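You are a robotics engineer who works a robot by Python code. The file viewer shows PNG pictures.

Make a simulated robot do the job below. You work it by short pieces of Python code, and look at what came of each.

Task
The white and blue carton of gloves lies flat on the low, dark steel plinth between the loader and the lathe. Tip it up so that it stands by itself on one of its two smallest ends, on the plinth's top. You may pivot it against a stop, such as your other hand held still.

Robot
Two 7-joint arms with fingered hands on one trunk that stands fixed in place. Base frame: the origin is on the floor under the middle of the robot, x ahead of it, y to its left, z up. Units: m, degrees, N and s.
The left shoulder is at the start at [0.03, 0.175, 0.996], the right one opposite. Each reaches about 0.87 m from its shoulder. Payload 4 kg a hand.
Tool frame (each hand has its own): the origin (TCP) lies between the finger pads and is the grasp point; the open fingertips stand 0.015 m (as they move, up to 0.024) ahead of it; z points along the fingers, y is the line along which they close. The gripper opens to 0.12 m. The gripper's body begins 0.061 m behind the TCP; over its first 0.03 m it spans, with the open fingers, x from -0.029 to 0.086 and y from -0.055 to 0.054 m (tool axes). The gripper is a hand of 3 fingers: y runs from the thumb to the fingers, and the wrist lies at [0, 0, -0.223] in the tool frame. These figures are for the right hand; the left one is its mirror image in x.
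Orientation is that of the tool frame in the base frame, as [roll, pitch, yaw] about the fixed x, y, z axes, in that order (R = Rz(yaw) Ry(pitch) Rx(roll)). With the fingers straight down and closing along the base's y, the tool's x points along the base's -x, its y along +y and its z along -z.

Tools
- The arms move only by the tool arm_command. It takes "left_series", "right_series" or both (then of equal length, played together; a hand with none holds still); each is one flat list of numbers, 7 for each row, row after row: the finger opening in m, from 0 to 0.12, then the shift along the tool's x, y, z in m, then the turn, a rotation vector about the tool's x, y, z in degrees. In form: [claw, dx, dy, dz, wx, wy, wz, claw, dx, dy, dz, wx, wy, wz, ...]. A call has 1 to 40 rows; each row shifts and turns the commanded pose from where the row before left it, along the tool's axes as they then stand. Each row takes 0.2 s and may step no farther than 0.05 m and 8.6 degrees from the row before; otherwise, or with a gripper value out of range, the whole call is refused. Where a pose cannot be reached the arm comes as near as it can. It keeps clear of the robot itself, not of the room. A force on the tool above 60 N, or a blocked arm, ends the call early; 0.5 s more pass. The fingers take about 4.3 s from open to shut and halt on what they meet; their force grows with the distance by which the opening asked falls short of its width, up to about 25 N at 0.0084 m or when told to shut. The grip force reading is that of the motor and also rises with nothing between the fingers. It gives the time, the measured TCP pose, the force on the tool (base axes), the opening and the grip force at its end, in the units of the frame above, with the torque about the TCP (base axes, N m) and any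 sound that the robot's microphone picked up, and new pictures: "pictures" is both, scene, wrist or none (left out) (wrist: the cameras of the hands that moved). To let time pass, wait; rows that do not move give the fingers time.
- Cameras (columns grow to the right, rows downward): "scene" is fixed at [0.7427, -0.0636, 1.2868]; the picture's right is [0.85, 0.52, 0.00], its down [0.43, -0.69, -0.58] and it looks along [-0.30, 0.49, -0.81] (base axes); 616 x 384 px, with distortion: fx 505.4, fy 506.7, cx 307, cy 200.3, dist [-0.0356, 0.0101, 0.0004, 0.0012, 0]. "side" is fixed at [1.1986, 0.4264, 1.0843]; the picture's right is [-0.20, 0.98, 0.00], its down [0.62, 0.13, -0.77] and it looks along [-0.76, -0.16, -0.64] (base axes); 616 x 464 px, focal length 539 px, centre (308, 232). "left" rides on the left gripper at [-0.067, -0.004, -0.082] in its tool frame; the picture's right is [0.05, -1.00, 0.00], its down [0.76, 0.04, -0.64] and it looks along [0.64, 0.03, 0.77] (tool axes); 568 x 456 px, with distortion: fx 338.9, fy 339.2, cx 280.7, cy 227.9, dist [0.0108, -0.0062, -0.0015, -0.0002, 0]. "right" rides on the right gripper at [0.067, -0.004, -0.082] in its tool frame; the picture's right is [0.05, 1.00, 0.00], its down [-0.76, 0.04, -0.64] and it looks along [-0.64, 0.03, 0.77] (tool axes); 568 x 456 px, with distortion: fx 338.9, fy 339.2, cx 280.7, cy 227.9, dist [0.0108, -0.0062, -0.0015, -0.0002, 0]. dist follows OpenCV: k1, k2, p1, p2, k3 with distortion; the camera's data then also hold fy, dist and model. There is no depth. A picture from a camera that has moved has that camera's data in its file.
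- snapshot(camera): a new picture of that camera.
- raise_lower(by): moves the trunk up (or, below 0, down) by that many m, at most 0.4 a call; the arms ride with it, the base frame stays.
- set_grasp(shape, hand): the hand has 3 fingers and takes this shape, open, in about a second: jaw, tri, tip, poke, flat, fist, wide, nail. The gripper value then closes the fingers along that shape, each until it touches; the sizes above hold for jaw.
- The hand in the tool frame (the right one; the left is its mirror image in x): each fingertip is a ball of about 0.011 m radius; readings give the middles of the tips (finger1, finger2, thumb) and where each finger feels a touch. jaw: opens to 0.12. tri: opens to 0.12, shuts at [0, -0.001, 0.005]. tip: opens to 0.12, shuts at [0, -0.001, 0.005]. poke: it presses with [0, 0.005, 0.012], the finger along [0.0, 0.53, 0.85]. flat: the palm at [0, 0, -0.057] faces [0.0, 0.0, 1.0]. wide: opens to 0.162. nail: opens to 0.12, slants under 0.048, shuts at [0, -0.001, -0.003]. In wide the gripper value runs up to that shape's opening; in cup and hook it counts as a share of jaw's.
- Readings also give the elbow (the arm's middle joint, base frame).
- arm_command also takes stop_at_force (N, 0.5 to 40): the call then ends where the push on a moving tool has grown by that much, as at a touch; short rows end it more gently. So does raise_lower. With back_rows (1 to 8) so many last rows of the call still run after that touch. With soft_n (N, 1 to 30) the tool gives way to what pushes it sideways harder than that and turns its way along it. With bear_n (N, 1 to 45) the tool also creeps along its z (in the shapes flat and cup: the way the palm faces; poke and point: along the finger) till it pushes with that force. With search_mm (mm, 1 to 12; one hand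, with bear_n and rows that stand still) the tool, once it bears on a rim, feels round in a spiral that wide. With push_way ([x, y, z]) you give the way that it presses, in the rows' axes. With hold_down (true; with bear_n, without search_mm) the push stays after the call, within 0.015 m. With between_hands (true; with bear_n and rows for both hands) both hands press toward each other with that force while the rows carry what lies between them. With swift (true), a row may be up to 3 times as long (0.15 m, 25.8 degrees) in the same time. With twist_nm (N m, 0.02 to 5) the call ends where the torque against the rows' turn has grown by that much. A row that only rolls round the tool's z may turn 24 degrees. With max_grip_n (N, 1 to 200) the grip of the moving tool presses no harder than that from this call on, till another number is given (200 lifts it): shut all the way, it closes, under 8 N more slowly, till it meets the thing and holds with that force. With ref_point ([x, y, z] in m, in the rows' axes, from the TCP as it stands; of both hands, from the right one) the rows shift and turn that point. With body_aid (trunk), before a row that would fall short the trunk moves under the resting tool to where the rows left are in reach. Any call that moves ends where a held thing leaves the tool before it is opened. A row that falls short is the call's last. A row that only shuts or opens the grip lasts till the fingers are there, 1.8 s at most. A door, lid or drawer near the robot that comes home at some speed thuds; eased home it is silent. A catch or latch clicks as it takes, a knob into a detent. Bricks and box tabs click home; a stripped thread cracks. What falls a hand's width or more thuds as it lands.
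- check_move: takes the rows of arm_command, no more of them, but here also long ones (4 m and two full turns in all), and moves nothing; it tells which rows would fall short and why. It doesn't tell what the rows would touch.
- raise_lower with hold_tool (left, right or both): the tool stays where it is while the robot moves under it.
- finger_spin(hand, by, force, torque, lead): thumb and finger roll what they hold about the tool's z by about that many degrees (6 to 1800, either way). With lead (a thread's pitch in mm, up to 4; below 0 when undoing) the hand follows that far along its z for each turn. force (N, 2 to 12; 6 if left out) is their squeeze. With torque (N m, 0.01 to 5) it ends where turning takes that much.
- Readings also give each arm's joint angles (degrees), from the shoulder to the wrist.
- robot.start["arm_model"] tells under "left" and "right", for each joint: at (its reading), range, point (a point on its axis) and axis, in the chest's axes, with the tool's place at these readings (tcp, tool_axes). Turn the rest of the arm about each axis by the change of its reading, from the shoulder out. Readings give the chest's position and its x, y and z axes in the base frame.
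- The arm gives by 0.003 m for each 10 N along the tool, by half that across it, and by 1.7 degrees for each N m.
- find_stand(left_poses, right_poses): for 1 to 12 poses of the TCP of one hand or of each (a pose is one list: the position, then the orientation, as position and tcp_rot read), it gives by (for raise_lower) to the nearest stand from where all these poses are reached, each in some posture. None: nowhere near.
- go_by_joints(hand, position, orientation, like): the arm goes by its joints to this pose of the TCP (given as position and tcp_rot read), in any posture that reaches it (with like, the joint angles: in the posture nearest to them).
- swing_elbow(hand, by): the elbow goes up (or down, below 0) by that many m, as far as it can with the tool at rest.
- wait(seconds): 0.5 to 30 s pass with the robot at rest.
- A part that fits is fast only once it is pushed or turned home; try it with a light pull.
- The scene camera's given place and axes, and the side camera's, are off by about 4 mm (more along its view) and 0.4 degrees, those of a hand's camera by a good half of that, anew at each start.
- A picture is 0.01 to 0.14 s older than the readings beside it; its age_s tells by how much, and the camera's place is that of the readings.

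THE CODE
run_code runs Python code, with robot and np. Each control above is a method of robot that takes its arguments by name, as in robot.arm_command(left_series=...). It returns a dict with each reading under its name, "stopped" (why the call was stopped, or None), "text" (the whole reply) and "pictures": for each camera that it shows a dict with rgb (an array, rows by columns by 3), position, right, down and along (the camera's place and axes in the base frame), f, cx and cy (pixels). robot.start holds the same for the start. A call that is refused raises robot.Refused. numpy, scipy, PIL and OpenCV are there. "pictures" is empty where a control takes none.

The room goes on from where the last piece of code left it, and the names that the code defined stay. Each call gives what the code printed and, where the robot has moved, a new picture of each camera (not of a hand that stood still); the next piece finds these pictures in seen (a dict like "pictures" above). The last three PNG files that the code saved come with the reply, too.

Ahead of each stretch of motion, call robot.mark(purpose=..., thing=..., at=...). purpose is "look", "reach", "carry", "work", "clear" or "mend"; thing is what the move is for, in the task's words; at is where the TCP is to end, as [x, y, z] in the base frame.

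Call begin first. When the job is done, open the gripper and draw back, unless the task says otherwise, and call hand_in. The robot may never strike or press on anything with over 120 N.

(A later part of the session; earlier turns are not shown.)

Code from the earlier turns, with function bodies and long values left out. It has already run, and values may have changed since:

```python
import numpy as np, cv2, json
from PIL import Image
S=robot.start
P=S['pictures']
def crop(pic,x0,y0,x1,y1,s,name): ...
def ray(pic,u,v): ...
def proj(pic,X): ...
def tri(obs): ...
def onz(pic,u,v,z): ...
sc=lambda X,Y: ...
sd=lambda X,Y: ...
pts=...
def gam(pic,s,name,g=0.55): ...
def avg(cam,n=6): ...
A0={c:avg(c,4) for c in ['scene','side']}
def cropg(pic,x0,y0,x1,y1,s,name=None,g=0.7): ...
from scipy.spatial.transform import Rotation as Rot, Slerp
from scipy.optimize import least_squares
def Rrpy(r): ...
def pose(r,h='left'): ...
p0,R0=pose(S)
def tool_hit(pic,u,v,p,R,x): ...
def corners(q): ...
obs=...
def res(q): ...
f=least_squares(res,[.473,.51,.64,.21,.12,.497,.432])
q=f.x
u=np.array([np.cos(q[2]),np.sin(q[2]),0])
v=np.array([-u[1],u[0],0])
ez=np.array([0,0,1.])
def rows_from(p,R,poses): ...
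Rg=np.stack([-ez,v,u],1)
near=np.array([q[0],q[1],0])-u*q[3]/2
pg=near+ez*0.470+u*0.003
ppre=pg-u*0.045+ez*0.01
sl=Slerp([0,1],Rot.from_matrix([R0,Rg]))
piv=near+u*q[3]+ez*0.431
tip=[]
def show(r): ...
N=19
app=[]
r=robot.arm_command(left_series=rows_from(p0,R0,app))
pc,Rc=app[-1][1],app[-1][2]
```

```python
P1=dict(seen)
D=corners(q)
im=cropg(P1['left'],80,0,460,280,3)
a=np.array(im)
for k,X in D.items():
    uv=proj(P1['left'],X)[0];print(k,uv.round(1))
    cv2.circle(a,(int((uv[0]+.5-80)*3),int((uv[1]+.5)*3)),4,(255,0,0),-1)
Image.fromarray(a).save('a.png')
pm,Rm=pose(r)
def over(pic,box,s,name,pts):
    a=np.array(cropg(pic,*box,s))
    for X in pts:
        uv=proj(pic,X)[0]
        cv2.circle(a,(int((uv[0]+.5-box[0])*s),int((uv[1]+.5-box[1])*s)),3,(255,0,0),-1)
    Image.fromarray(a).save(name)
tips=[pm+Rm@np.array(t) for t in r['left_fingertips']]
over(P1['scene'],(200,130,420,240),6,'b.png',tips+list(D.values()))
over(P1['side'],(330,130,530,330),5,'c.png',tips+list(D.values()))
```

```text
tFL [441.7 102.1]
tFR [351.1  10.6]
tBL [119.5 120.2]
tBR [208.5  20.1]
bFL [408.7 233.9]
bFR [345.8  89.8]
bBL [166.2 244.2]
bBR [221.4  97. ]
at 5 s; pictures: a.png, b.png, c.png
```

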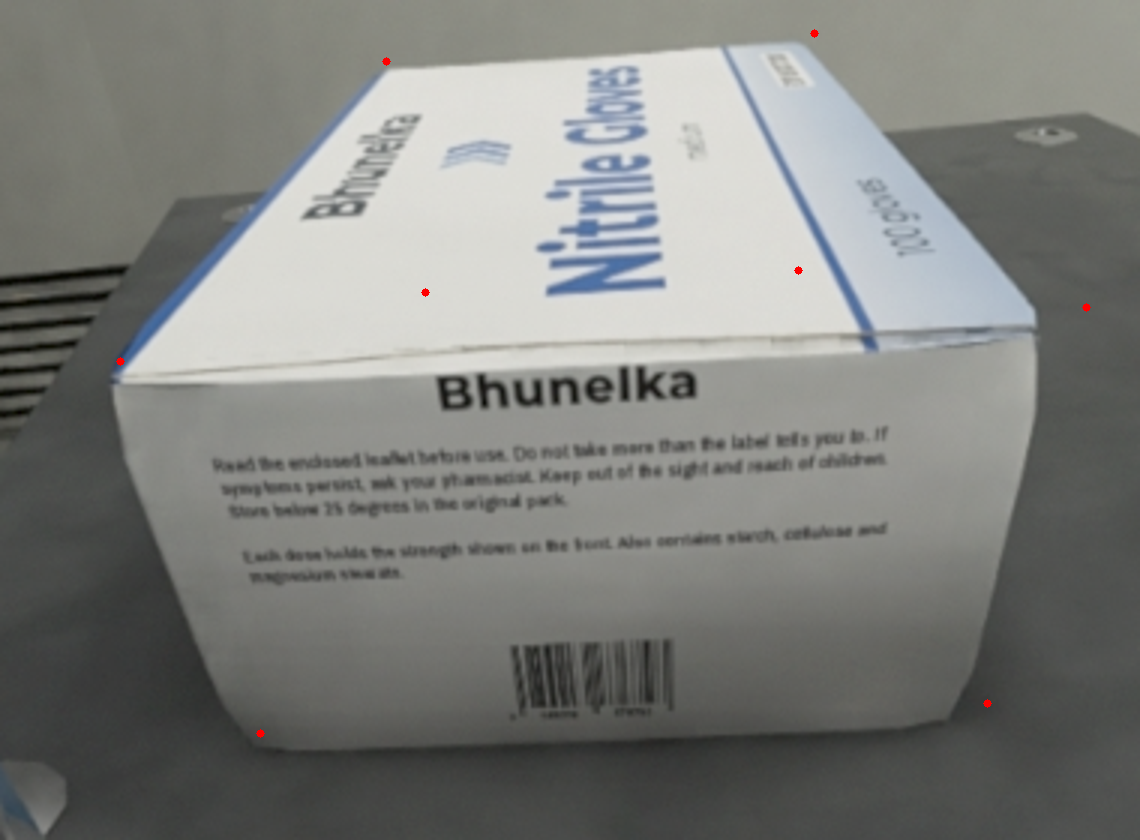

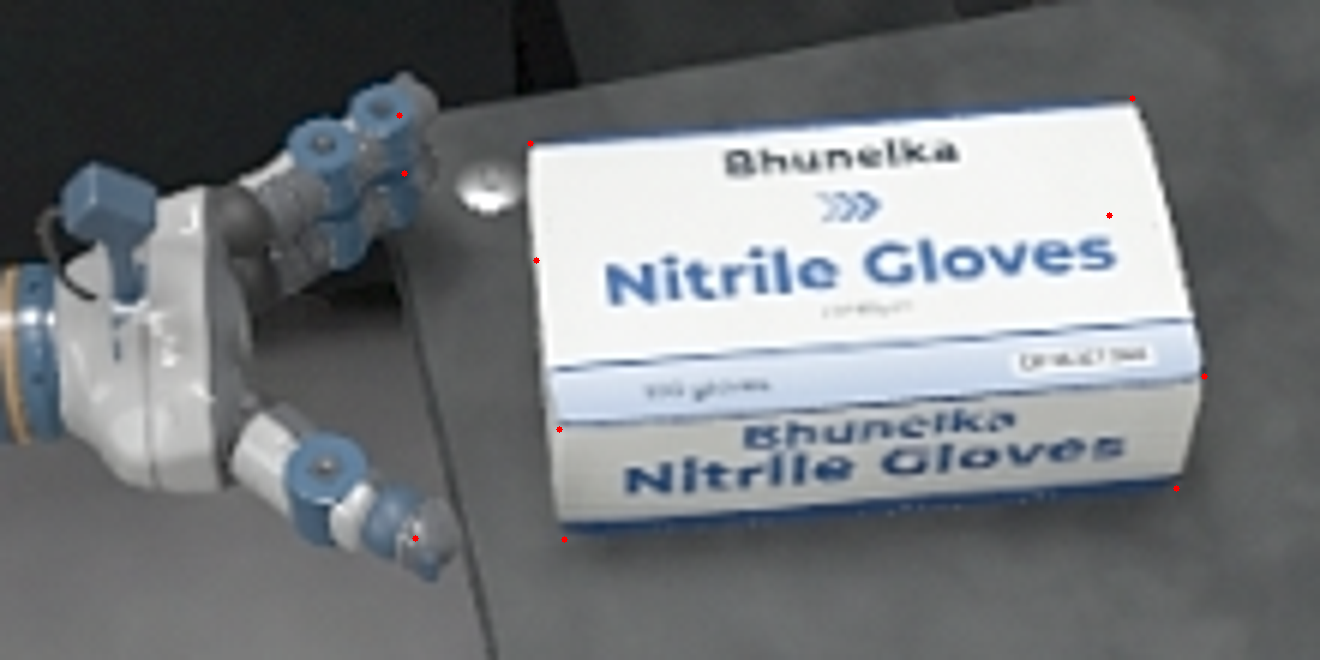

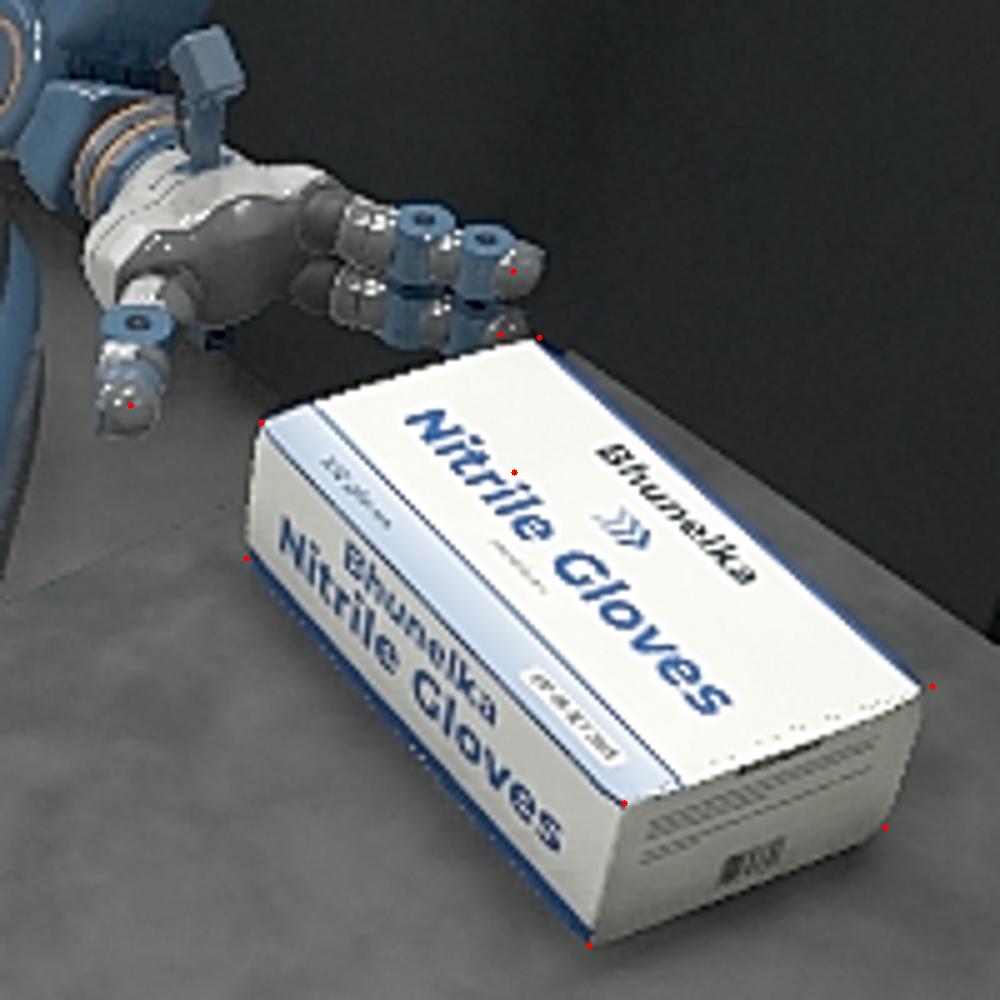

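```python
lc=lambda X,Y:(80+X/3-.5,Y/3-.5)
def adj(pic,e):
    B=np.stack([pic['right'],pic['down'],pic['along']],1)
    B2=B@Rot.from_rotvec(e[3:]).as_matrix()
    p={k:w for k,w in pic.items()};p['position']=pic['position']+B@e[:3];p['right'],p['down'],p['along']=B2.T;return p
O=[(k,'scene',P['scene'],sc(*a)[1:],0.8) for k,(a,b) in pts.items()]+[(k,'side',P['side'],sd(*b)[1:],0.8) for k,(a,b) in pts.items()]
O+=[(k,'left',P1['left'],lc(*a),s) for k,a,s in [('tBL',(108,380),3),('tFL',(1048,328),3),('bBL',(250,752),3),('bFL',(960,727),3),('tBR',(380,68),1.5),('tFR',(803,40),1.5)]]
O+=[('tBL','left',P['left'],(218,11),1.5)]
O+=[('tip%d'%i,'scene',P1['scene'],(200+X/6-.5,130+Y/6-.5),.8) for i,(X,Y) in enumerate([(412,108),(415,165),(428,530)])]
O+=[('tip%d'%i,'side',P1['side'],(330+X/5-.5,130+Y/5-.5),.8) for i,(X,Y) in enumerate([(519,265),(506,331),(134,405)])]
O+=[('c0','scene',P['scene'],(523/2-.5,301/2-.5),1),('c0','left',P['left'],(220,96),1),('c1','scene',P['scene'],(608/2-.5,650/2-.5),1),('c1','side',P['side'],(267.5,278.5),1),
    ('c2','scene',P['scene'],(1036/2-.5,551/2-.5),1),('c2','left',P1['left'],lc(1088,113),1),('c3','scene',P['scene'],(872/2-.5,241/2-.5),1),('c3','left',P1['left'],lc(176,199),1)]
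def res2(x):
    D=corners(x[:7]);E={'scene':x[7:13],'side':x[13:19],'left':x[19:25]}
    for i in range(3):D['tip%d'%i]=tips[i]
    for i in range(4):D['c%d'%i]=np.array([x[26+2*i],x[27+2*i],x[25]])
    o=[(proj(adj(pic,E[c]),D[k])[0]-np.array(uv))/s for k,c,pic,uv,s in O]
    for c,m in (('scene',1),('side',1),('left',.6)):
        o.append(E[c]/(m*np.array([.003,.003,.005,.005,.005,.005])))
    return np.concatenate(o)
f=least_squares(res2,np.r_[q,np.zeros(18),.43,.266,.519,.561,.223,.855,.516,.562,.811],x_scale=0.01)
x=f.x;q2=x[:7];print(q2.round(4),np.degrees(q2[2]),x[25:].round(4));print(x[7:25].reshape(3,6).round(4));print(np.abs(f.fun).max(),f.cost)
E={'scene':x[7:13],'side':x[13:19],'left':x[19:25]}
u2=np.array([np.cos(q2[2]),np.sin(q2[2]),0]);near2=np.array([q2[0],q2[1],0])-u2*q2[3]/2
print(near2,(near2-near)@u,(near2-near)@v, 'arm offset',(pm-pc)@u,(pm-pc)@v)
print(np.sqrt(np.diag(np.linalg.inv(f.jac.T@f.jac)))[:7].round(4))
```

```text
[0.4711 0.5088 0.6477 0.2094 0.119  0.4947 0.4293] 37.108552575092894 [0.4283 0.263  0.5158 0.5585 0.2197 0.8516 0.5137 0.5575 0.8086]
[[-0.0009  0.0009  0.0007 -0.0017 -0.0022 -0.001 ]
 [-0.     -0.0006  0.0008 -0.001  -0.0013  0.0028]
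 [ 0.0021  0.0024 -0.001  -0.0022  0.0015 -0.0004]]
1.3288994968244046 8.864930720287843
[0.38761139 0.44562879 0.        ] -0.0033154937200919965 0.0008671159256958622 arm offset -0.001213586899867931 -0.0008793955556835456
[0.0009 0.0009 0.0038 0.0011 0.0009 0.001  0.0014]
at 5 s; pictures: none, as the robot has not moved
```

```python
q=q2.copy();u=u2;v=np.array([-u[1],u[0],0]);near=near2;zp=0.4288
Rg=np.stack([-ez,v,u],1)
pg=near+ez*0.467+u*0.004+v*0.0008
sl=Slerp([0,1],Rot.from_matrix([Rc,Rg]))
ps=[]
for i in range(1,6):
    t=i/5;s=t*t*(3-2*t)
    ps.append((0.146,pc+(pg-pc)*s,sl(s).as_matrix()))
ps+=[(0.10,pg,Rg)]*4
robot.mark(purpose='reach',thing='carton of gloves',at=[float(x) for x in pg])
r=robot.arm_command(left_series=rows_from(pc,Rc,ps),max_grip_n=18,pictures='both')
pc,Rc=pg,Rg
print(r['text']);print(pg)
P2=dict(r['pictures']);P2['side']=robot.snapshot(camera='side')['pictures']['side']
D=corners(q)
def tipsof(r):
    pm,Rm=pose(r);return [pm+Rm@np.array(t) for t in r['left_fingertips']]
over(adj(P2['scene'],E['scene']),(200,130,420,240),6,'b.png',tipsof(r)+list(D.values()))
over(adj(P2['side'],E['side']),(330,130,530,330),5,'c.png',tipsof(r)+list(D.values()))
rg=r
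```

```text
time: 7.8
left_position: [0.3907, 0.4479, 0.4665]
left_tcp_rot: [134.9, 89.9, 171.7]
left_contact_force: [1.1, -0.8, 0.0]
left_mean force: [-0.18, -0.36, -0.24]
left_moment: [0.01, -0.03, -0.12]
left_opening: 0.1214
left_gripper_force: 6.1
left_shape: wide
left_fingertips: [[-0.0149, 0.0652, 0.0051], [0.016, 0.0648, 0.0044], [0.0005, -0.0765, -0.0006]]
left_touch: [[-0.0153, 0.0556, 0.0037], [0.0152, 0.0558, 0.0046], [0.0001, -0.065, 0.0001]]
left_joint angles: [66.7, 110.0, 8.4, 66.1, -35.2, -94.2, 69.2]
left_elbow: [0.1533, 0.3836, 0.7616]
right_position: [0.4772, 0.0014, 0.7197]
right_tcp_rot: [180.0, 0.0, -180.0]
right_contact_force: [0.3, 0.2, 0.1]
right_mean force: [-0.06, -0.09, 0.01]
right_moment: [0.02, 0.01, 0.01]
right_opening: 0.1202
right_gripper_force: 0.0
right_shape: jaw
right_fingertips: [[0.015, 0.0709, 0.0052], [-0.0145, 0.0703, 0.005], [-0.0001, -0.071, 0.0026]]
right_joint angles: [-31.7, 59.6, -18.5, 95.4, -5.0, 33.8, -64.6]
right_elbow: [0.2956, -0.0793, 1.1753]
left joints allow a turn about the tool's z of: [270.0, -110.0]
trunk travel left (down, up): [-0.057, 0.483]
chest position: [-0.0008, -0.0001, 0.9963]
chest axes: [[1.0, 0.0, -0.0004], [0.0, 1.0, -0.0001], [0.0004, 0.0001, 1.0]]
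[0.3903187  0.44868009 0.467     ]
at 8 s; pictures: scene, left, side, b.png, c.png
```

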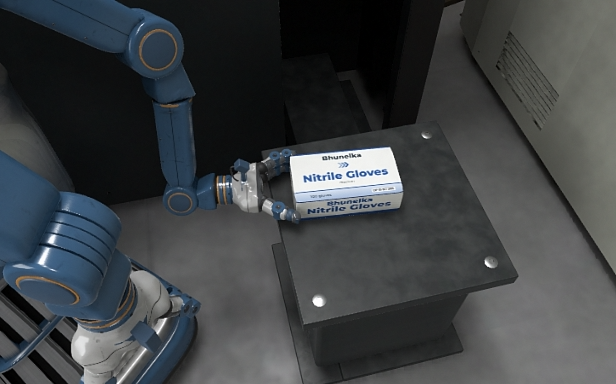

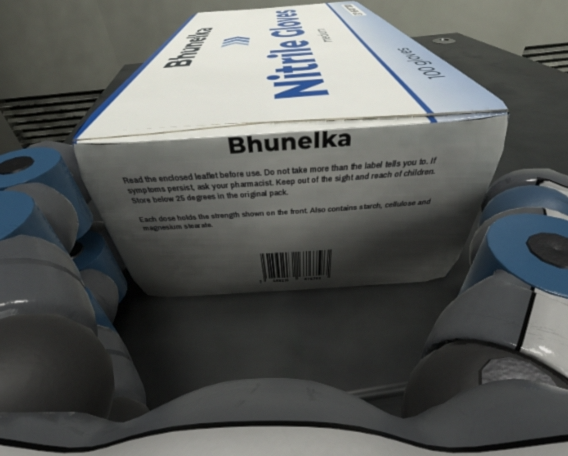

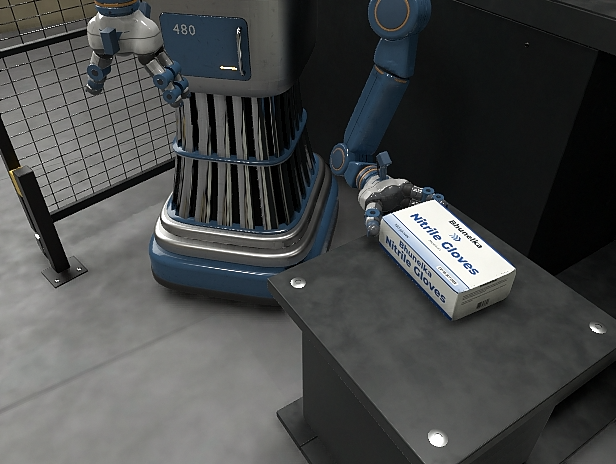

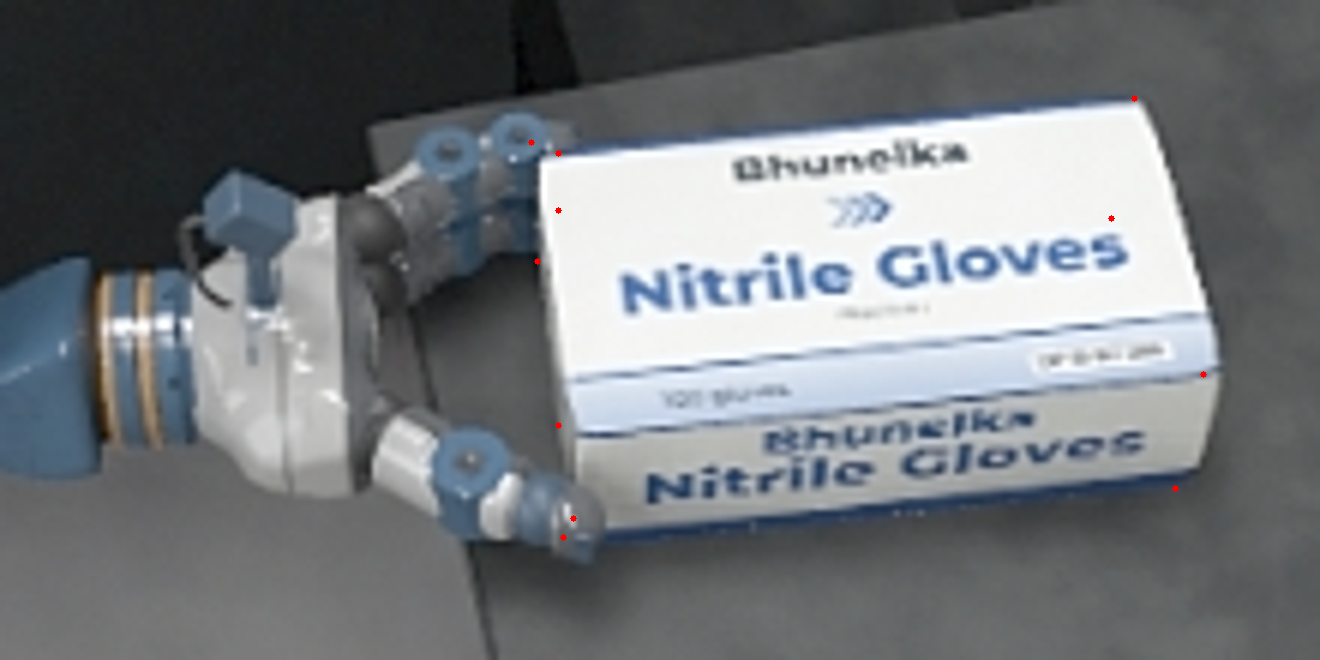

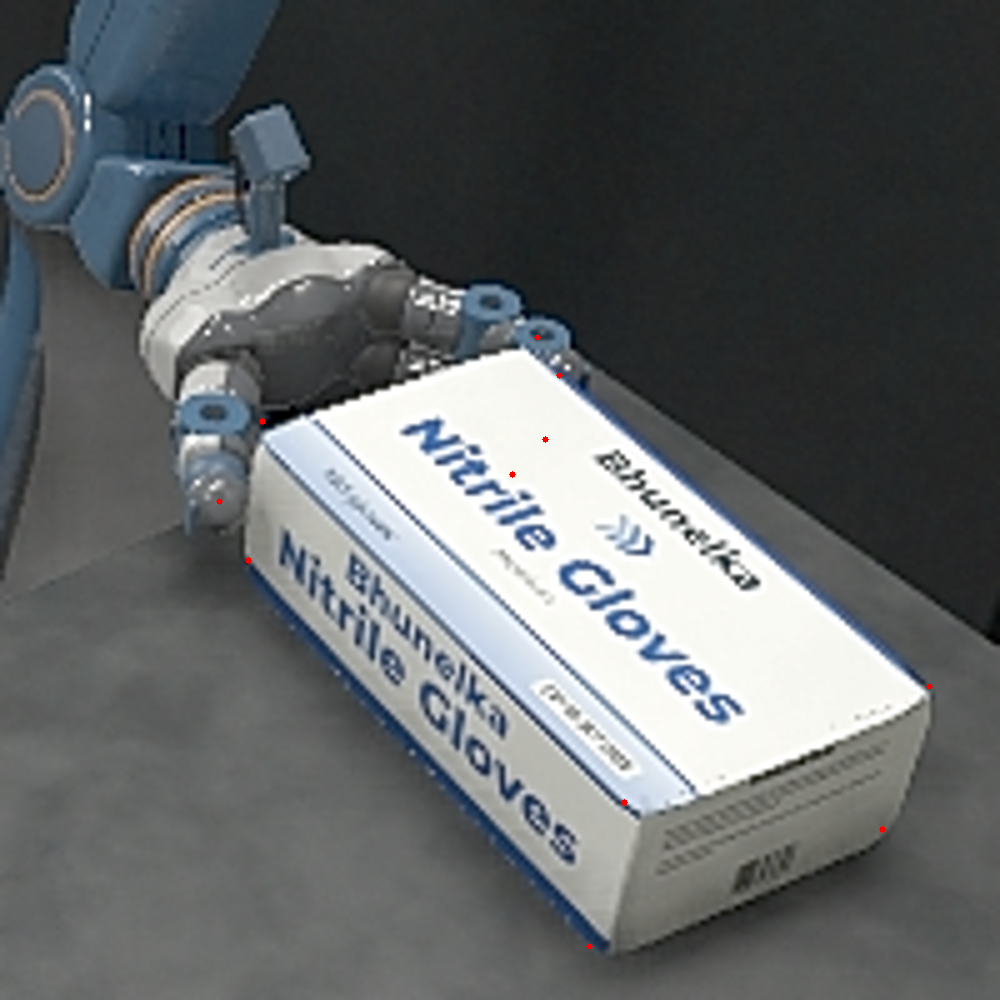

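```python
r=robot.wait(seconds=0.6)
def show(r):
    for k in ['time','stopped','left_position','left_tcp_rot','left_contact_force','left_mean force','left_moment','left_opening','left_gripper_force','left_fingertips','left_touch','left_joint angles','left_elbow','chest position']:
        print(k,r.get(k))
    for l in r['text'].splitlines():
        if not l.startswith(('left_','right_','time','chest','trunk')): print('>>',l)
show(r)
def gray(p): return cv2.cvtColor(np.asarray(p['rgb']).astype(np.uint8),cv2.COLOR_RGB2GRAY).astype(np.float32)
from scipy.ndimage import map_coordinates, gaussian_filter
# texture points on the carton (original place) for photometric tracking
c0=np.array([q[0],q[1],(q[5]+q[6])/2]);L,W,H=q[3],q[4],q[5]-q[6]
def grid(o,a,b,la,lb,st):
    A,B=np.meshgrid(np.arange(-la/2+.005,la/2-.005,st),np.arange(-lb/2+.005,lb/2-.005,st));return o+A.reshape(-1,1)*a+B.reshape(-1,1)*b
F={'top':grid(c0+ez*H/2,u,v,L,W,.002),'front':grid(c0-v*W/2,u,ez,L,H,.002),'near':grid(c0-u*L/2,v,ez,W,H,.0008)}
def samp(pic,c,X,sig):
    uv=proj(adj(pic,E[c]),X);g=gaussian_filter(gray(pic),sig);a=map_coordinates(g,[uv[:,1],uv[:,0]],order=1,mode='nearest');return (a-a.mean())/a.std()
REF={'scene':P1['scene'],'side':P1['side'],'left':P1['left']}
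def track(pics,x0,use,free=range(6)):
    x0=np.array(x0,float);free=list(free)
    for sig in (2.0,0.9):
        T={(c,fc):samp(REF[c],c,F[fc],sig*(2 if c=='left' else 1)) for c,fc in use}
        def rs(y):
            x=x0.copy();x[free]=y
            Q=Rot.from_rotvec(x[3]*u+x[4]*v+x[5]*ez).as_matrix();t=x[0]*u+x[1]*v+x[2]*ez
            return np.concatenate([(samp(pics[c],c,(F[fc]-c0)@Q.T+c0+t,sig*(2.5 if c=='left' else 1))-T[c,fc])/np.sqrt(len(F[fc])) for c,fc in use])
        f=least_squares(rs,x0[free],jac=lambda y:np.stack([(rs(y+e*2e-4)-rs(y-e*2e-4))/4e-4 for e in np.eye(len(y))],1),x_scale=np.array([.002,.002,.002,.02,.02,.02])[free],max_nfev=15)
        x0[free]=f.x
    return x0,f.cost
P3={c:robot.snapshot(camera=c)['pictures'][c] for c in ['scene','side','left']}
for PP in (P2,P3):
    xb,cst=track(PP,[.005,-.002,0,0,0,.02],[('scene','top'),('side','top'),('left','near')],[0,1,5]);print(xb.round(4),np.degrees(xb[5]),cst)
```

```text
time 8.4
stopped None
left_position [0.3904, 0.4476, 0.4664]
left_tcp_rot [141.2, 89.8, 178.0]
left_contact_force [0.7, -1.2, -0.6]
left_mean force [0.33, -0.93, 0.01]
left_moment [0.02, -0.02, -0.16]
left_opening 0.1197
left_gripper_force 5.0
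left_fingertips [[-0.0149, 0.0652, 0.0051], [0.016, 0.0648, 0.0044], [0.0005, -0.0765, -0.0006]]
left_touch [[-0.0151, 0.0558, 0.0034], [0.0152, 0.0563, 0.004], [0.0002, -0.0656, 0.0019]]
left_joint angles [66.8, 110.0, 8.3, 66.1, -35.2, -94.3, 69.2]
left_elbow [0.1542, 0.382, 0.7627]
chest position [-0.0008, -0.0002, 0.9963]
[ 0.0037 -0.0018  0.      0.      0.      0.0346] 1.9812797566918712 0.1871970145284384
[ 0.0037 -0.0018  0.      0.      0.      0.0343] 1.9629317958646402 0.18517370962105803
at 8 s; pictures: scene, left, side
```

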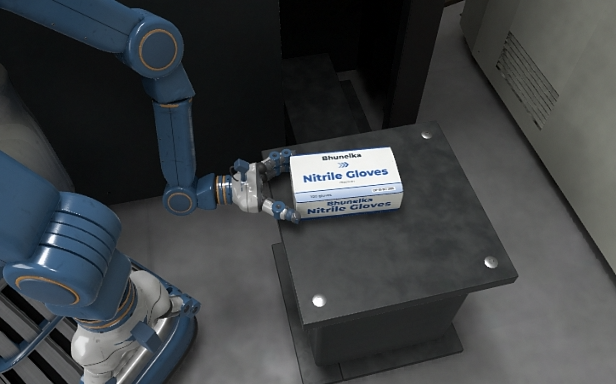

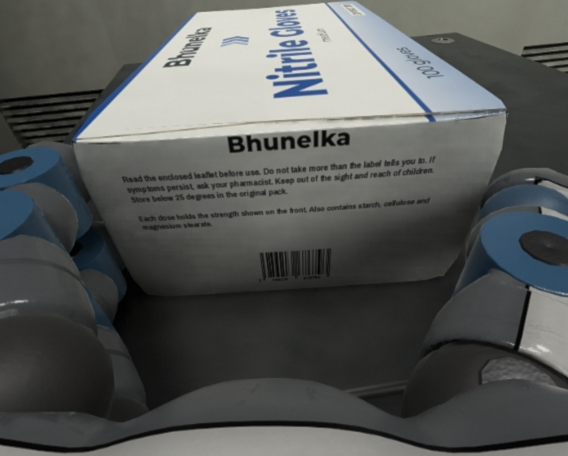

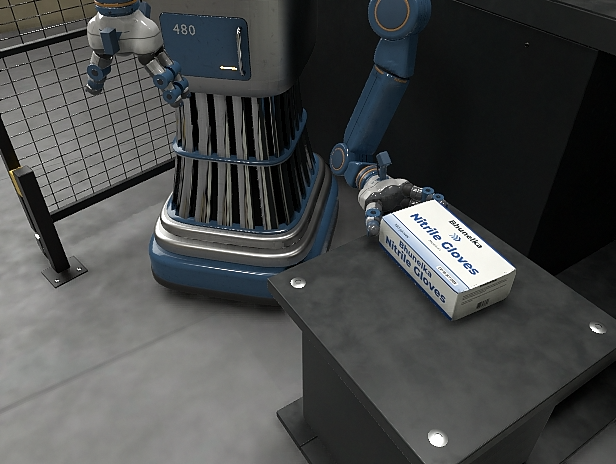

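```python
r=robot.arm_command(left_series=rows_from(pc,Rc,[(0.0,pc,Rc)]*2),max_grip_n=18,pictures='both')
show(r)
P3=dict(r['pictures']);P3['side']=robot.snapshot(camera='side')['pictures']['side']
xb,cst=track(P3,xb,[('scene','top'),('side','top'),('left','near')],[0,1,5]);print(xb.round(4),np.degrees(xb[5]),cst)
```

```text
time 9.1
stopped None
left_position [0.3904, 0.4476, 0.4664]
left_tcp_rot [140.3, 89.7, 177.3]
left_contact_force [1.4, -1.1, 0.2]
left_mean force [0.59, -1.06, 0.05]
left_moment [-0.01, -0.02, -0.17]
left_opening 0.1198
left_gripper_force 5.5
left_fingertips [[-0.0149, 0.0652, 0.0051], [0.016, 0.0648, 0.0044], [0.0005, -0.0765, -0.0006]]
left_touch [[-0.0148, 0.0558, 0.0042], [0.0146, 0.0555, 0.0044], [0.0001, -0.0668, 0.0021]]
left_joint angles [66.8, 110.0, 8.3, 66.1, -35.2, -94.3, 69.2]
left_elbow [0.1542, 0.382, 0.7627]
chest position [-0.0008, -0.0002, 0.9963]
>> left joints allow a turn about the tool's z of: [270.0, -110.0]
[ 0.0037 -0.0018  0.      0.      0.      0.0343] 1.9632449646795973 0.18525374653961096
at 9 s; pictures: scene, side
```

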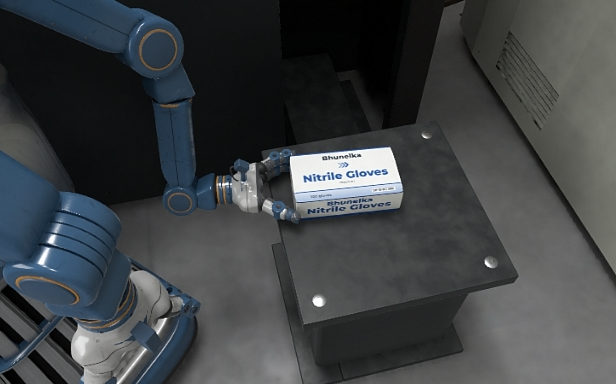

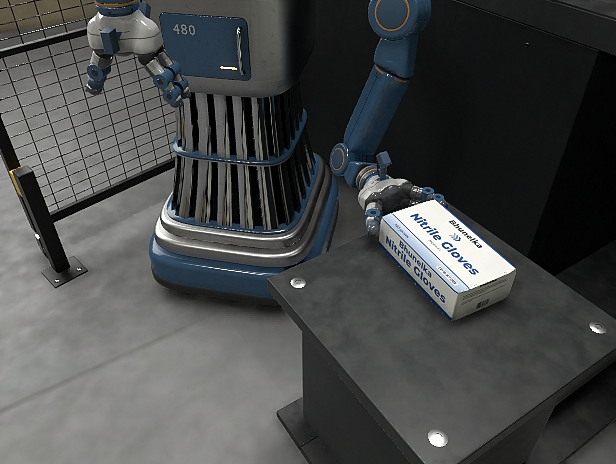

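```python
def boxframe(xb):
    Q=Rot.from_rotvec(xb[3]*u+xb[4]*v+xb[5]*ez).as_matrix();c=c0+xb[0]*u+xb[1]*v+xb[2]*ez
    return c,Q@u,Q@v,Q@ez
cb,ub,vb,wb=boxframe(xb)
nb=cb-ub*L/2
pg2=np.array([nb[0],nb[1],0.467])+ub*0.0035+vb*0.0005
Rg2=Rot.from_rotvec(ez*np.radians(1.5)).as_matrix()@np.stack([-ez,vb,ub],1)
print(Rc.T@(pg2-pc))
sl=Slerp([0,1],Rot.from_matrix([Rc,Rg2]))
ps=[(0.136,pc,Rc),(0.136,(pc+pg2)/2,sl(.5).as_matrix()),(0.136,pg2,Rg2)]+[(g,pg2,Rg2) for g in (0.130,0.126,0.122,0.118,0.112,0.10,0.10)]
robot.mark(purpose='mend',thing='carton of gloves',at=[float(x) for x in pg2])
r=robot.arm_command(left_series=rows_from(pc,Rc,ps),max_grip_n=18,pictures='both')
pc,Rc=pg2,Rg2
show(r)
P3=dict(r['pictures']);P3['side']=robot.snapshot(camera='side')['pictures']['side']
xb,cst=track(P3,xb,[('scene','top'),('side','top'),('left','near')],[0,1,5]);print(xb.round(4),np.degrees(xb[5]),cst)
def inhand(r,xb):
    pm,Rm=pose(r);cb,ub,vb,wb=boxframe(xb)
    print('edges in tool',(Rm.T@(cb-ub*L/2+vb*W/2-pm)).round(4),(Rm.T@(cb-ub*L/2-vb*W/2-pm)).round(4),'axis',(Rm.T@ub).round(3))
inhand(r,xb)
over(adj(P3['scene'],E['scene']),(200,130,420,240),6,'b.png',tipsof(r))
```

```text
[ 0.         -0.00555594  0.00325384]
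time 12.7
stopped None
left_position [0.3955, 0.4452, 0.466]
left_tcp_rot [127.4, 89.7, 167.7]
left_contact_force [-1.7, -1.2, 0.7]
left_mean force [-0.74, -1.2, -0.16]
left_moment [-0.01, 0.04, -0.01]
left_opening 0.1213
left_gripper_force 5.0
left_fingertips [[-0.0151, 0.0736, 0.0033], [0.0142, 0.0727, 0.0042], [0.0, -0.0741, 0.0023]]
left_touch [[-0.0144, 0.0626, 0.0006], [0.0144, 0.0621, 0.0013], [-0.0001, -0.0578, -0.0031]]
left_joint angles [66.0, 111.3, 10.9, 65.3, -32.7, -94.7, 67.2]
left_elbow [0.157, 0.3736, 0.7588]
chest position [-0.0009, -0.0002, 0.9963]
>> left joints allow a turn about the tool's z of: [270.0, -110.0]
[ 0.0059 -0.0007  0.      0.      0.      0.0252] 1.4424755807967529 0.13967186563350617
edges in tool [0.0042 0.0612 0.0018] [ 0.0038 -0.0578 -0.0018] axis [-0.003 -0.031  1.   ]
at 13 s; pictures: scene, left, side, b.png
```

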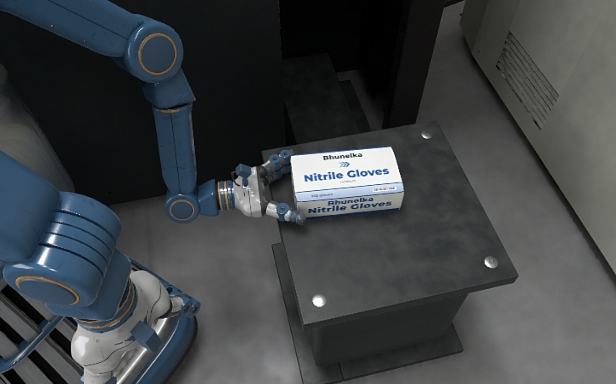

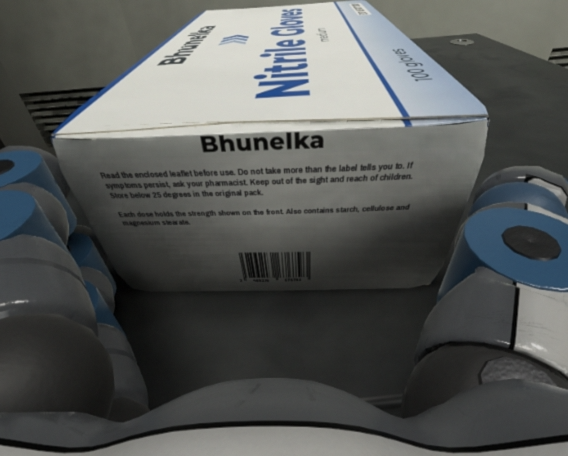

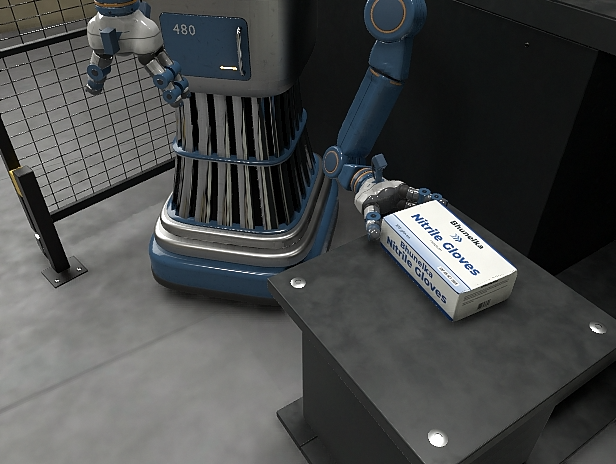

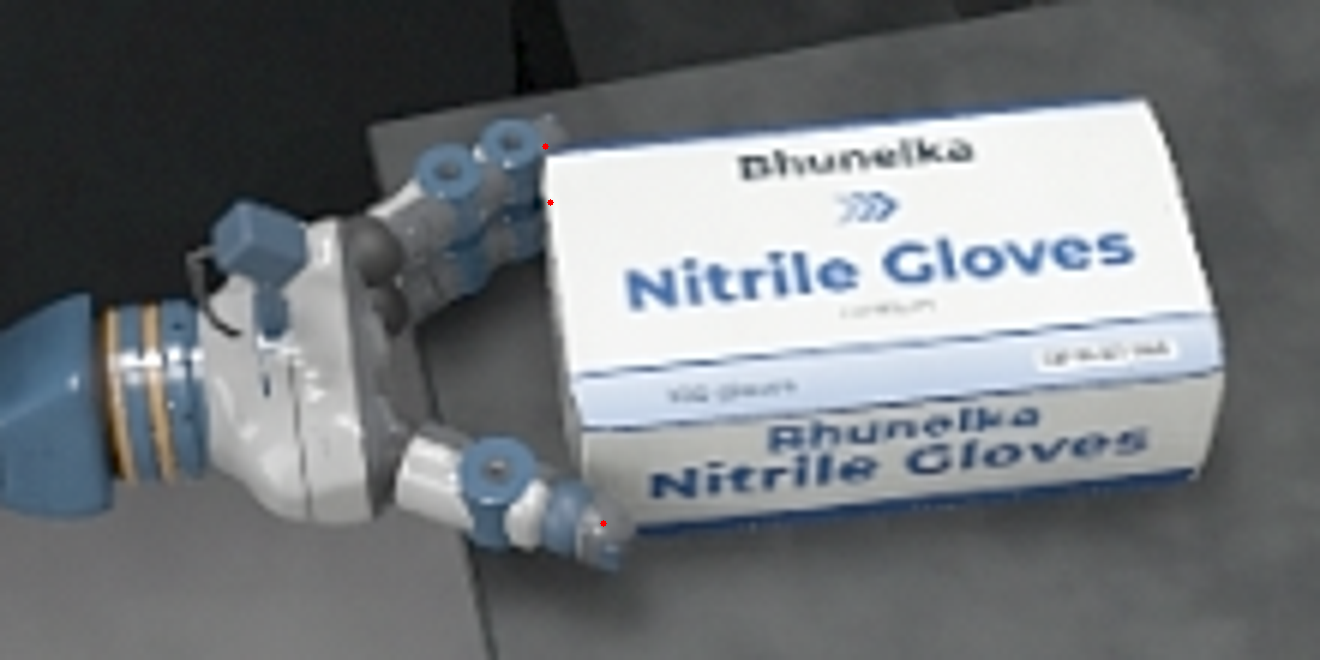

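```python
cb,ub,vb,wb=boxframe(xb)
piv=cb+ub*L/2;piv[2]=zp
print(piv,np.hypot(piv[0]-.029,piv[1]-.175))
def tp(th,slide,dz=0):
    Q=Rot.from_rotvec(vb*np.radians(th)).as_matrix()
    return piv-ub*slide+Q@(pg2-piv)+ez*dz,Q@Rg2
for sfin in (0.095,):
    ps=[(0.1,*tp(0,s)) for s in np.linspace(0,sfin,5)[1:]]+[(0.1,*tp(t,sfin)) for t in np.linspace(0,90,13)[1:]]
    print(robot.check_move(left_series=rows_from(pc,Rc,ps))['text'])
robot.mark(purpose='work',thing='carton of gloves',at=[float(x) for x in tp(0,0.03)[0]])
ps=[(0.1,*tp(0,s)) for s in (0,0.002,0.007,0.014,0.021,0.027,0.03)]
r=robot.arm_command(left_series=rows_from(pc,Rc,ps),max_grip_n=200,pictures='both')
pc,Rc=ps[-1][1:]
show(r)
P3=dict(r['pictures']);P3['side']=robot.snapshot(camera='side')['pictures']['side']
x0=xb.copy();x0[0]-=0.03
xb3,cst=track(P3,x0,[('scene','top'),('side','top'),('left','near')],[0,1,5]);print(xb3.round(4),np.degrees(xb3[5]),cst)
inhand(r,xb3)
```

```text
[0.55816301 0.57703673 0.4288    ] 0.6645652875011934
every row is in reach
left fingertips at the last pose, as now bent (base frame): [[0.48, 0.606, 0.635], [0.457, 0.588, 0.634], [0.56, 0.482, 0.631]]
time 14.1
stopped stopped in row 6 (left hand): the held thing left the tool; the commanded pose is now the measured one
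left_position [0.3773, 0.4297, 0.465]
left_tcp_rot [130.3, 89.7, 170.6]
left_contact_force [-0.1, -0.8, 0.1]
left_mean force None
left_moment [-0.06, 0.03, 0.0]
left_opening 0.1165
left_gripper_force 0.1
left_fingertips [[-0.015, 0.0662, 0.0061], [0.0157, 0.0645, 0.006], [-0.0002, -0.0653, 0.0056]]
left_touch None
left_joint angles [67.1, 111.5, 9.7, 69.2, -33.5, -98.6, 66.0]
left_elbow [0.1512, 0.3773, 0.757]
chest position [-0.0009, -0.0002, 0.9963]
>> left joints allow a turn about the tool's z of: [270.0, -120.0]
>> stopped in row 6 (left hand): the held thing left the tool; the commanded pose is now the measured one
[ 0.0062 -0.001   0.      0.      0.      0.0308] 1.7642807465559358 0.06908268559605037
edges in tool [0.0032 0.0604 0.0257] [ 0.0027 -0.0586  0.0227] axis [-0.003 -0.025  1.   ]
at 14 s; pictures: scene, left, side
```

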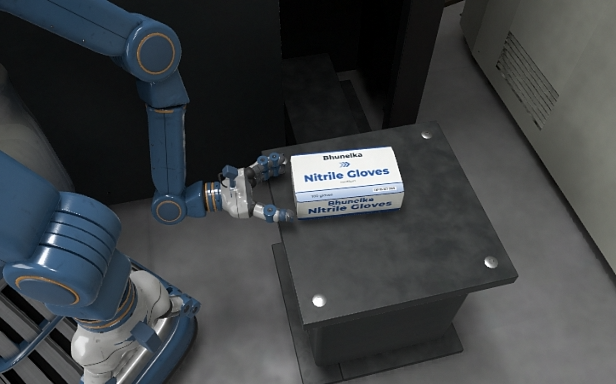

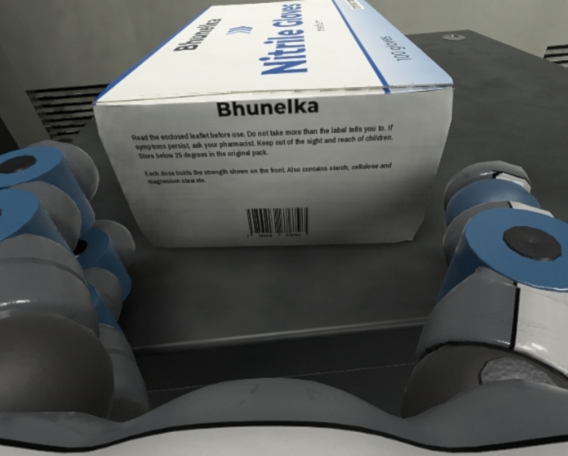

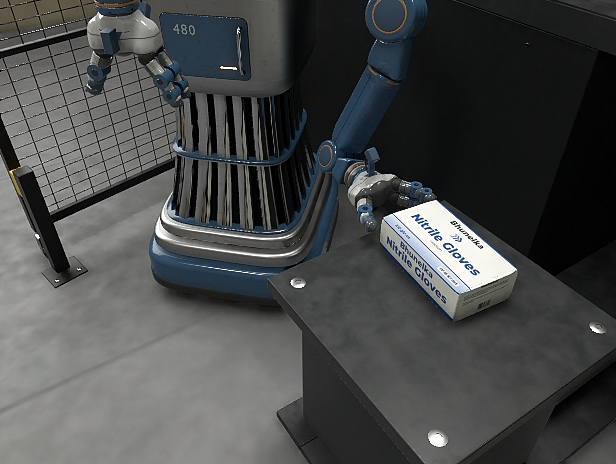

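```python
from scipy.interpolate import PchipInterpolator, CubicSpline
xb=xb3.copy();pc,Rc=pose(r)
cb,ub,vb,wb=boxframe(xb)
def ftip(g): 
    return np.array([0,np.interp(g,[0,.065,.12,.146,.162],[.009,.043,.071,.081,.0867]),np.interp(g,[0,.065,.12,.146,.162],[.008,.011,.0045,-.001,-.0054])])
def ttip(g): 
    return np.array([0,-np.interp(g,[0,.065,.12,.146,.162],[.012,.044,.072,.084,.0913]),np.interp(g,[0,.065,.12,.146,.162],[.003,.010,.003,-.0054,-.012])])
def spheres(g):
    S_=[]
    for t in np.linspace(0,1,9):
        for sx in (-.015,.015):S_.append([*(np.array([sx,.037,-.065])*(1-t)+(ftip(g)+[sx,0,0])*t),.013-.002*t])
        S_.append([*(np.array([0,-.04,-.063])*(1-t)+ttip(g)*t),.014-.002*t])
    for x_ in (-.032,0,.032):
        for y_ in (-.055,0,.055):
            for z_ in (-.058,-.09,-.12):S_.append([x_,y_,z_,0])
    S_.append([-.07,0,-.085,.024]);S_.append([.04,0,-.13,.02])
    for z_ in (-.16,-.19,-.223):S_.append([0,0,z_,.055])
    return np.array(S_)
def sdbox(X,c,B,h):
    d=np.abs((X-c)@B)-h;return np.linalg.norm(np.maximum(d,0),axis=1)+np.minimum(d.max(1),0)
Bp=Rot.from_euler('z',45,degrees=True).as_matrix();cp=np.array([.5576,.5145,zp-.015])
def clear(ps,xb):
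    cb,ub,vb,wb=boxframe(xb);o=[]
    for g,p,R in ps:
        s=spheres(g);X=s[:,:3]@R.T+p
        o.append(((sdbox(X,cb,np.stack([ub,vb,wb],1),np.array([L,W,H])/2)-s[:,3]).min(),(sdbox(X,cp,Bp,np.array([.209,.209,.015]))-s[:,3]).min()))
    return (np.array(o).T*1000).round().astype(int)
def steps(p,R,ps):
    a=np.array(rows_from(p,R,ps)).reshape(-1,7);return np.linalg.norm(a[:,1:4],axis=1).max().round(4),np.linalg.norm(a[:,4:],axis=1).max().round(2)
def Rv(pitch,ub,vb): return Rot.from_rotvec(vb*np.radians(pitch)).as_matrix()@np.stack([-vb,-ez,ub],1)
far=cb+ub*L/2;far[2]=0
Rh=Rv(27,ub,vb);G=0.162
def hook(a,z): return far+ub*a+ez*z-Rh@ftip(G)
ph=hook(0.033,0.483)
print(ph,(ph-far)@ub,(pc-far)@ub)
sm=lambda t:(lambda t:t*t*(3-2*t))(np.clip(t,0,1))
N=26
sl=Slerp([0,1],Rot.from_matrix([Rc,Rh]))
zf=PchipInterpolator([-1,0,4,10,14,20,26,27],[pc[2],pc[2],pc[2]+.055,ph[2]+.05,ph[2]+.06,ph[2]+.045,ph[2],ph[2]])
go=[]
for i in range(1,N+1):
    p=pc+(ph-pc)*sm((i-4)/19);p[2]=zf(i)
    go.append((0.1165+(G-0.1165)*min(1,i/10),p,sl(sm(i/18)).as_matrix()))
print(steps(pc,Rc,go));print(clear(go,xb))
M=12
pull=[(G,ph-ub*0.107*sm(i/M),Rh) for i in range(1,M+1)]
print(clear(pull,xb))
print(robot.check_move(left_series=rows_from(pc,Rc,go+pull))['text'])
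# later poses
nb=cb-ub*(L/2+0.095);R0v=Rv(0,ub,vb);pgt=nb+ub*0.015
piv=far-ub*0.095+ez*zp
later=[(G,pull[-1][1]+ez*.05+ub*.01,Rh),(.12,nb-ub*.01+ez*.13,Rh),(.11,nb-ub*.012+ez*.01,Rv(12,ub,vb)),(.1,pgt,R0v)]
for th in np.linspace(0,90,7)[1:]:
    Q=Rot.from_rotvec(vb*np.radians(th)).as_matrix();later.append((.06,piv+Q@(pgt-piv),Q@R0v))
print(robot.check_move(left_series=rows_from(pc,Rc,go+pull[-1:]+later))['text'])
```

```text
[0.61823593 0.62591379 0.55779872] 0.07717241155803585 -0.23354863700904982
(np.float64(0.0245), np.float64(7.72))
[[ 12  14  18  20  21  20  21  24  28  30  30  32  33  34  34  34  32  30
   26  24  25  25  22  19  15  15]
 [ 15  27  40  51  60  70  80  88  94  96  96  98  99 100 100 100  98  95
   92  88  82  73  63  53  46  43]]
[[ 13   7  -1 -10 -18 -23 -23 -23 -23 -23 -23 -23]
 [ 43  43  43  43  43  43  43  43  43  43  43  43]]
every row is in reach
left fingertips at the last pose, as now bent (base frame): [[0.506, 0.555, 0.501], [0.525, 0.532, 0.501], [0.56, 0.579, 0.615]]
every row is in reach
left fingertips at the last pose, as now bent (base frame): [[0.451, 0.511, 0.62], [0.47, 0.487, 0.62], [0.56, 0.579, 0.621]]
at 14 s; pictures: scene, left, side
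```

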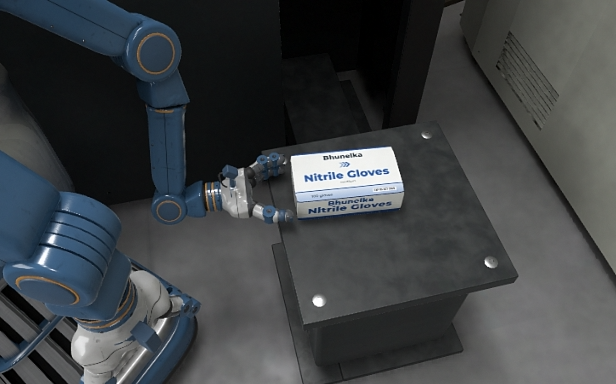

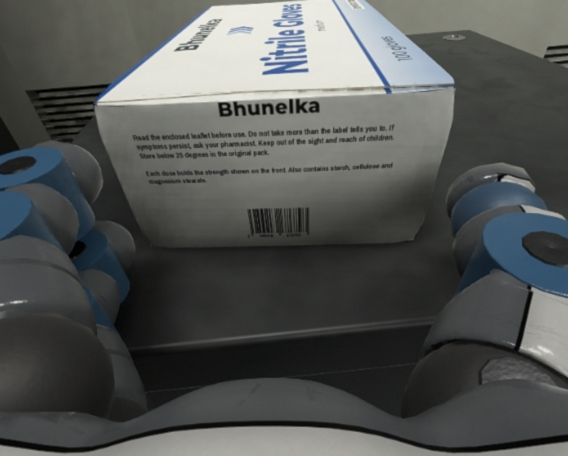

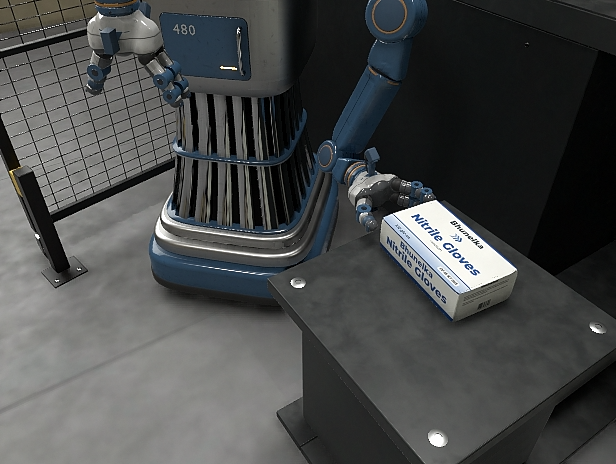

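```python
robot.mark(purpose='reach',thing='carton of gloves',at=[float(x) for x in ph])
go=[(min(g,0.161),p,R) for g,p,R in go];G=0.161
r=robot.arm_command(left_series=rows_from(pc,Rc,go),pictures='both')
pc,Rc=(go[-1][1:] if not r['stopped'] else pose(r))
show(r);print(pc)
print([[round(float((t-far)@a),4) for a in (ub,vb,ez)] for t in tipsof(r)])
```

```text
time 20.7
stopped None
left_position [0.6177, 0.6252, 0.5593]
left_tcp_rot [-117.1, -0.2, -50.9]
left_contact_force [-0.1, -0.3, -1.0]
left_mean force None
left_moment [0.02, -0.04, 0.03]
left_opening 0.1613
left_gripper_force 0.1
left_fingertips [[-0.0151, 0.0911, -0.01], [0.0152, 0.089, -0.0074], [0.0005, -0.0918, -0.0126]]
left_touch None
left_joint angles [57.2, 101.3, 58.4, 30.3, -13.1, -18.9, 115.1]
left_elbow [0.2292, 0.3859, 0.8302]
chest position [-0.0008, -0.0001, 0.9963]
>> left joints allow a turn about the tool's z of: [360.0, -120.0]
[0.61823593 0.62591379 0.55779872]
[[0.0258, 0.0144, 0.4827], [0.0292, -0.0159, 0.4835], [0.1069, -0.0003, 0.6468]]
at 21 s; pictures: scene, left, side
```

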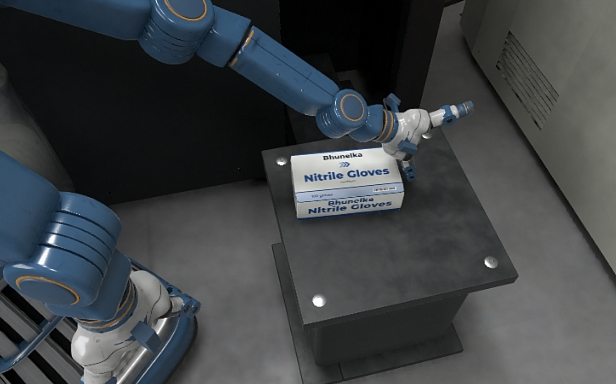

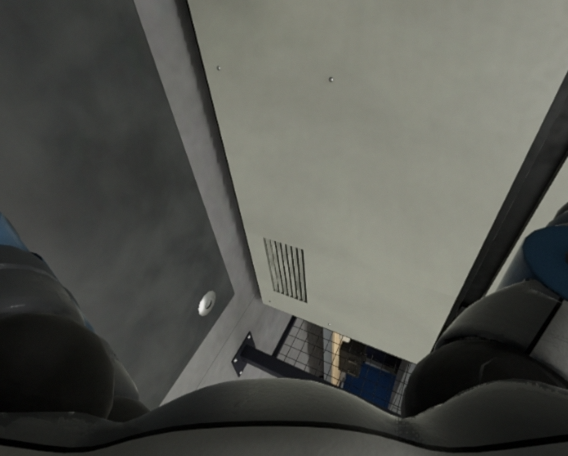

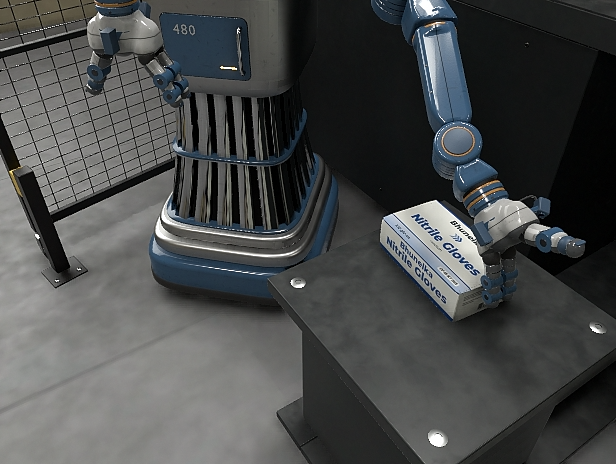

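```python
M=13
pull=[(G,ph-ub*0.104*sm(i/M)-ez*0.003*sm(i/3),Rh) for i in range(1,M+1)]
robot.mark(purpose='work',thing='carton of gloves',at=[float(x) for x in pull[-1][1]])
r=robot.arm_command(left_series=rows_from(pc,Rc,pull),pictures='both')
pc,Rc=(pull[-1][1:] if not r['stopped'] else pose(r))
show(r);print(pc)
P4=dict(r['pictures']);P4['side']=robot.snapshot(camera='side')['pictures']['side']
x0=xb.copy();x0[0]-=0.094;x0[1]-=0.003
def bcorn(xb):
    cb,ub,vb,wb=boxframe(xb);return [cb+a*ub*L/2+b*vb*W/2+c*wb*H/2 for a in(-1,1) for b in(-1,1) for c in(-1,1)]
over(adj(P4['scene'],E['scene']),(200,130,420,250),6,'b.png',bcorn(x0))
over(adj(P4['side'],E['side']),(320,140,520,330),5,'c.png',bcorn(x0))
```

```text
time 23.7
stopped None
left_position [0.5364, 0.5604, 0.5563]
left_tcp_rot [-117.1, -0.1, -50.9]
left_contact_force [0.6, 0.8, 0.6]
left_mean force None
left_moment [0.0, 0.0, 0.02]
left_opening 0.1613
left_gripper_force 0.1
left_fingertips [[-0.0149, 0.0893, -0.0076], [0.0152, 0.089, -0.0074], [0.0005, -0.0918, -0.0126]]
left_touch [None, [0.0157, 0.0831, -0.031], None]
left_joint angles [77.3, 95.4, 54.9, 74.6, -14.6, -43.7, 111.7]
left_elbow [0.1317, 0.4523, 0.837]
chest position [-0.0008, -0.0002, 0.9963]
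>> left joints allow a turn about the tool's z of: [360.0, -100.0]
[0.53726768 0.56064402 0.55479872]
at 24 s; pictures: scene, left, side, b.png, c.png
```

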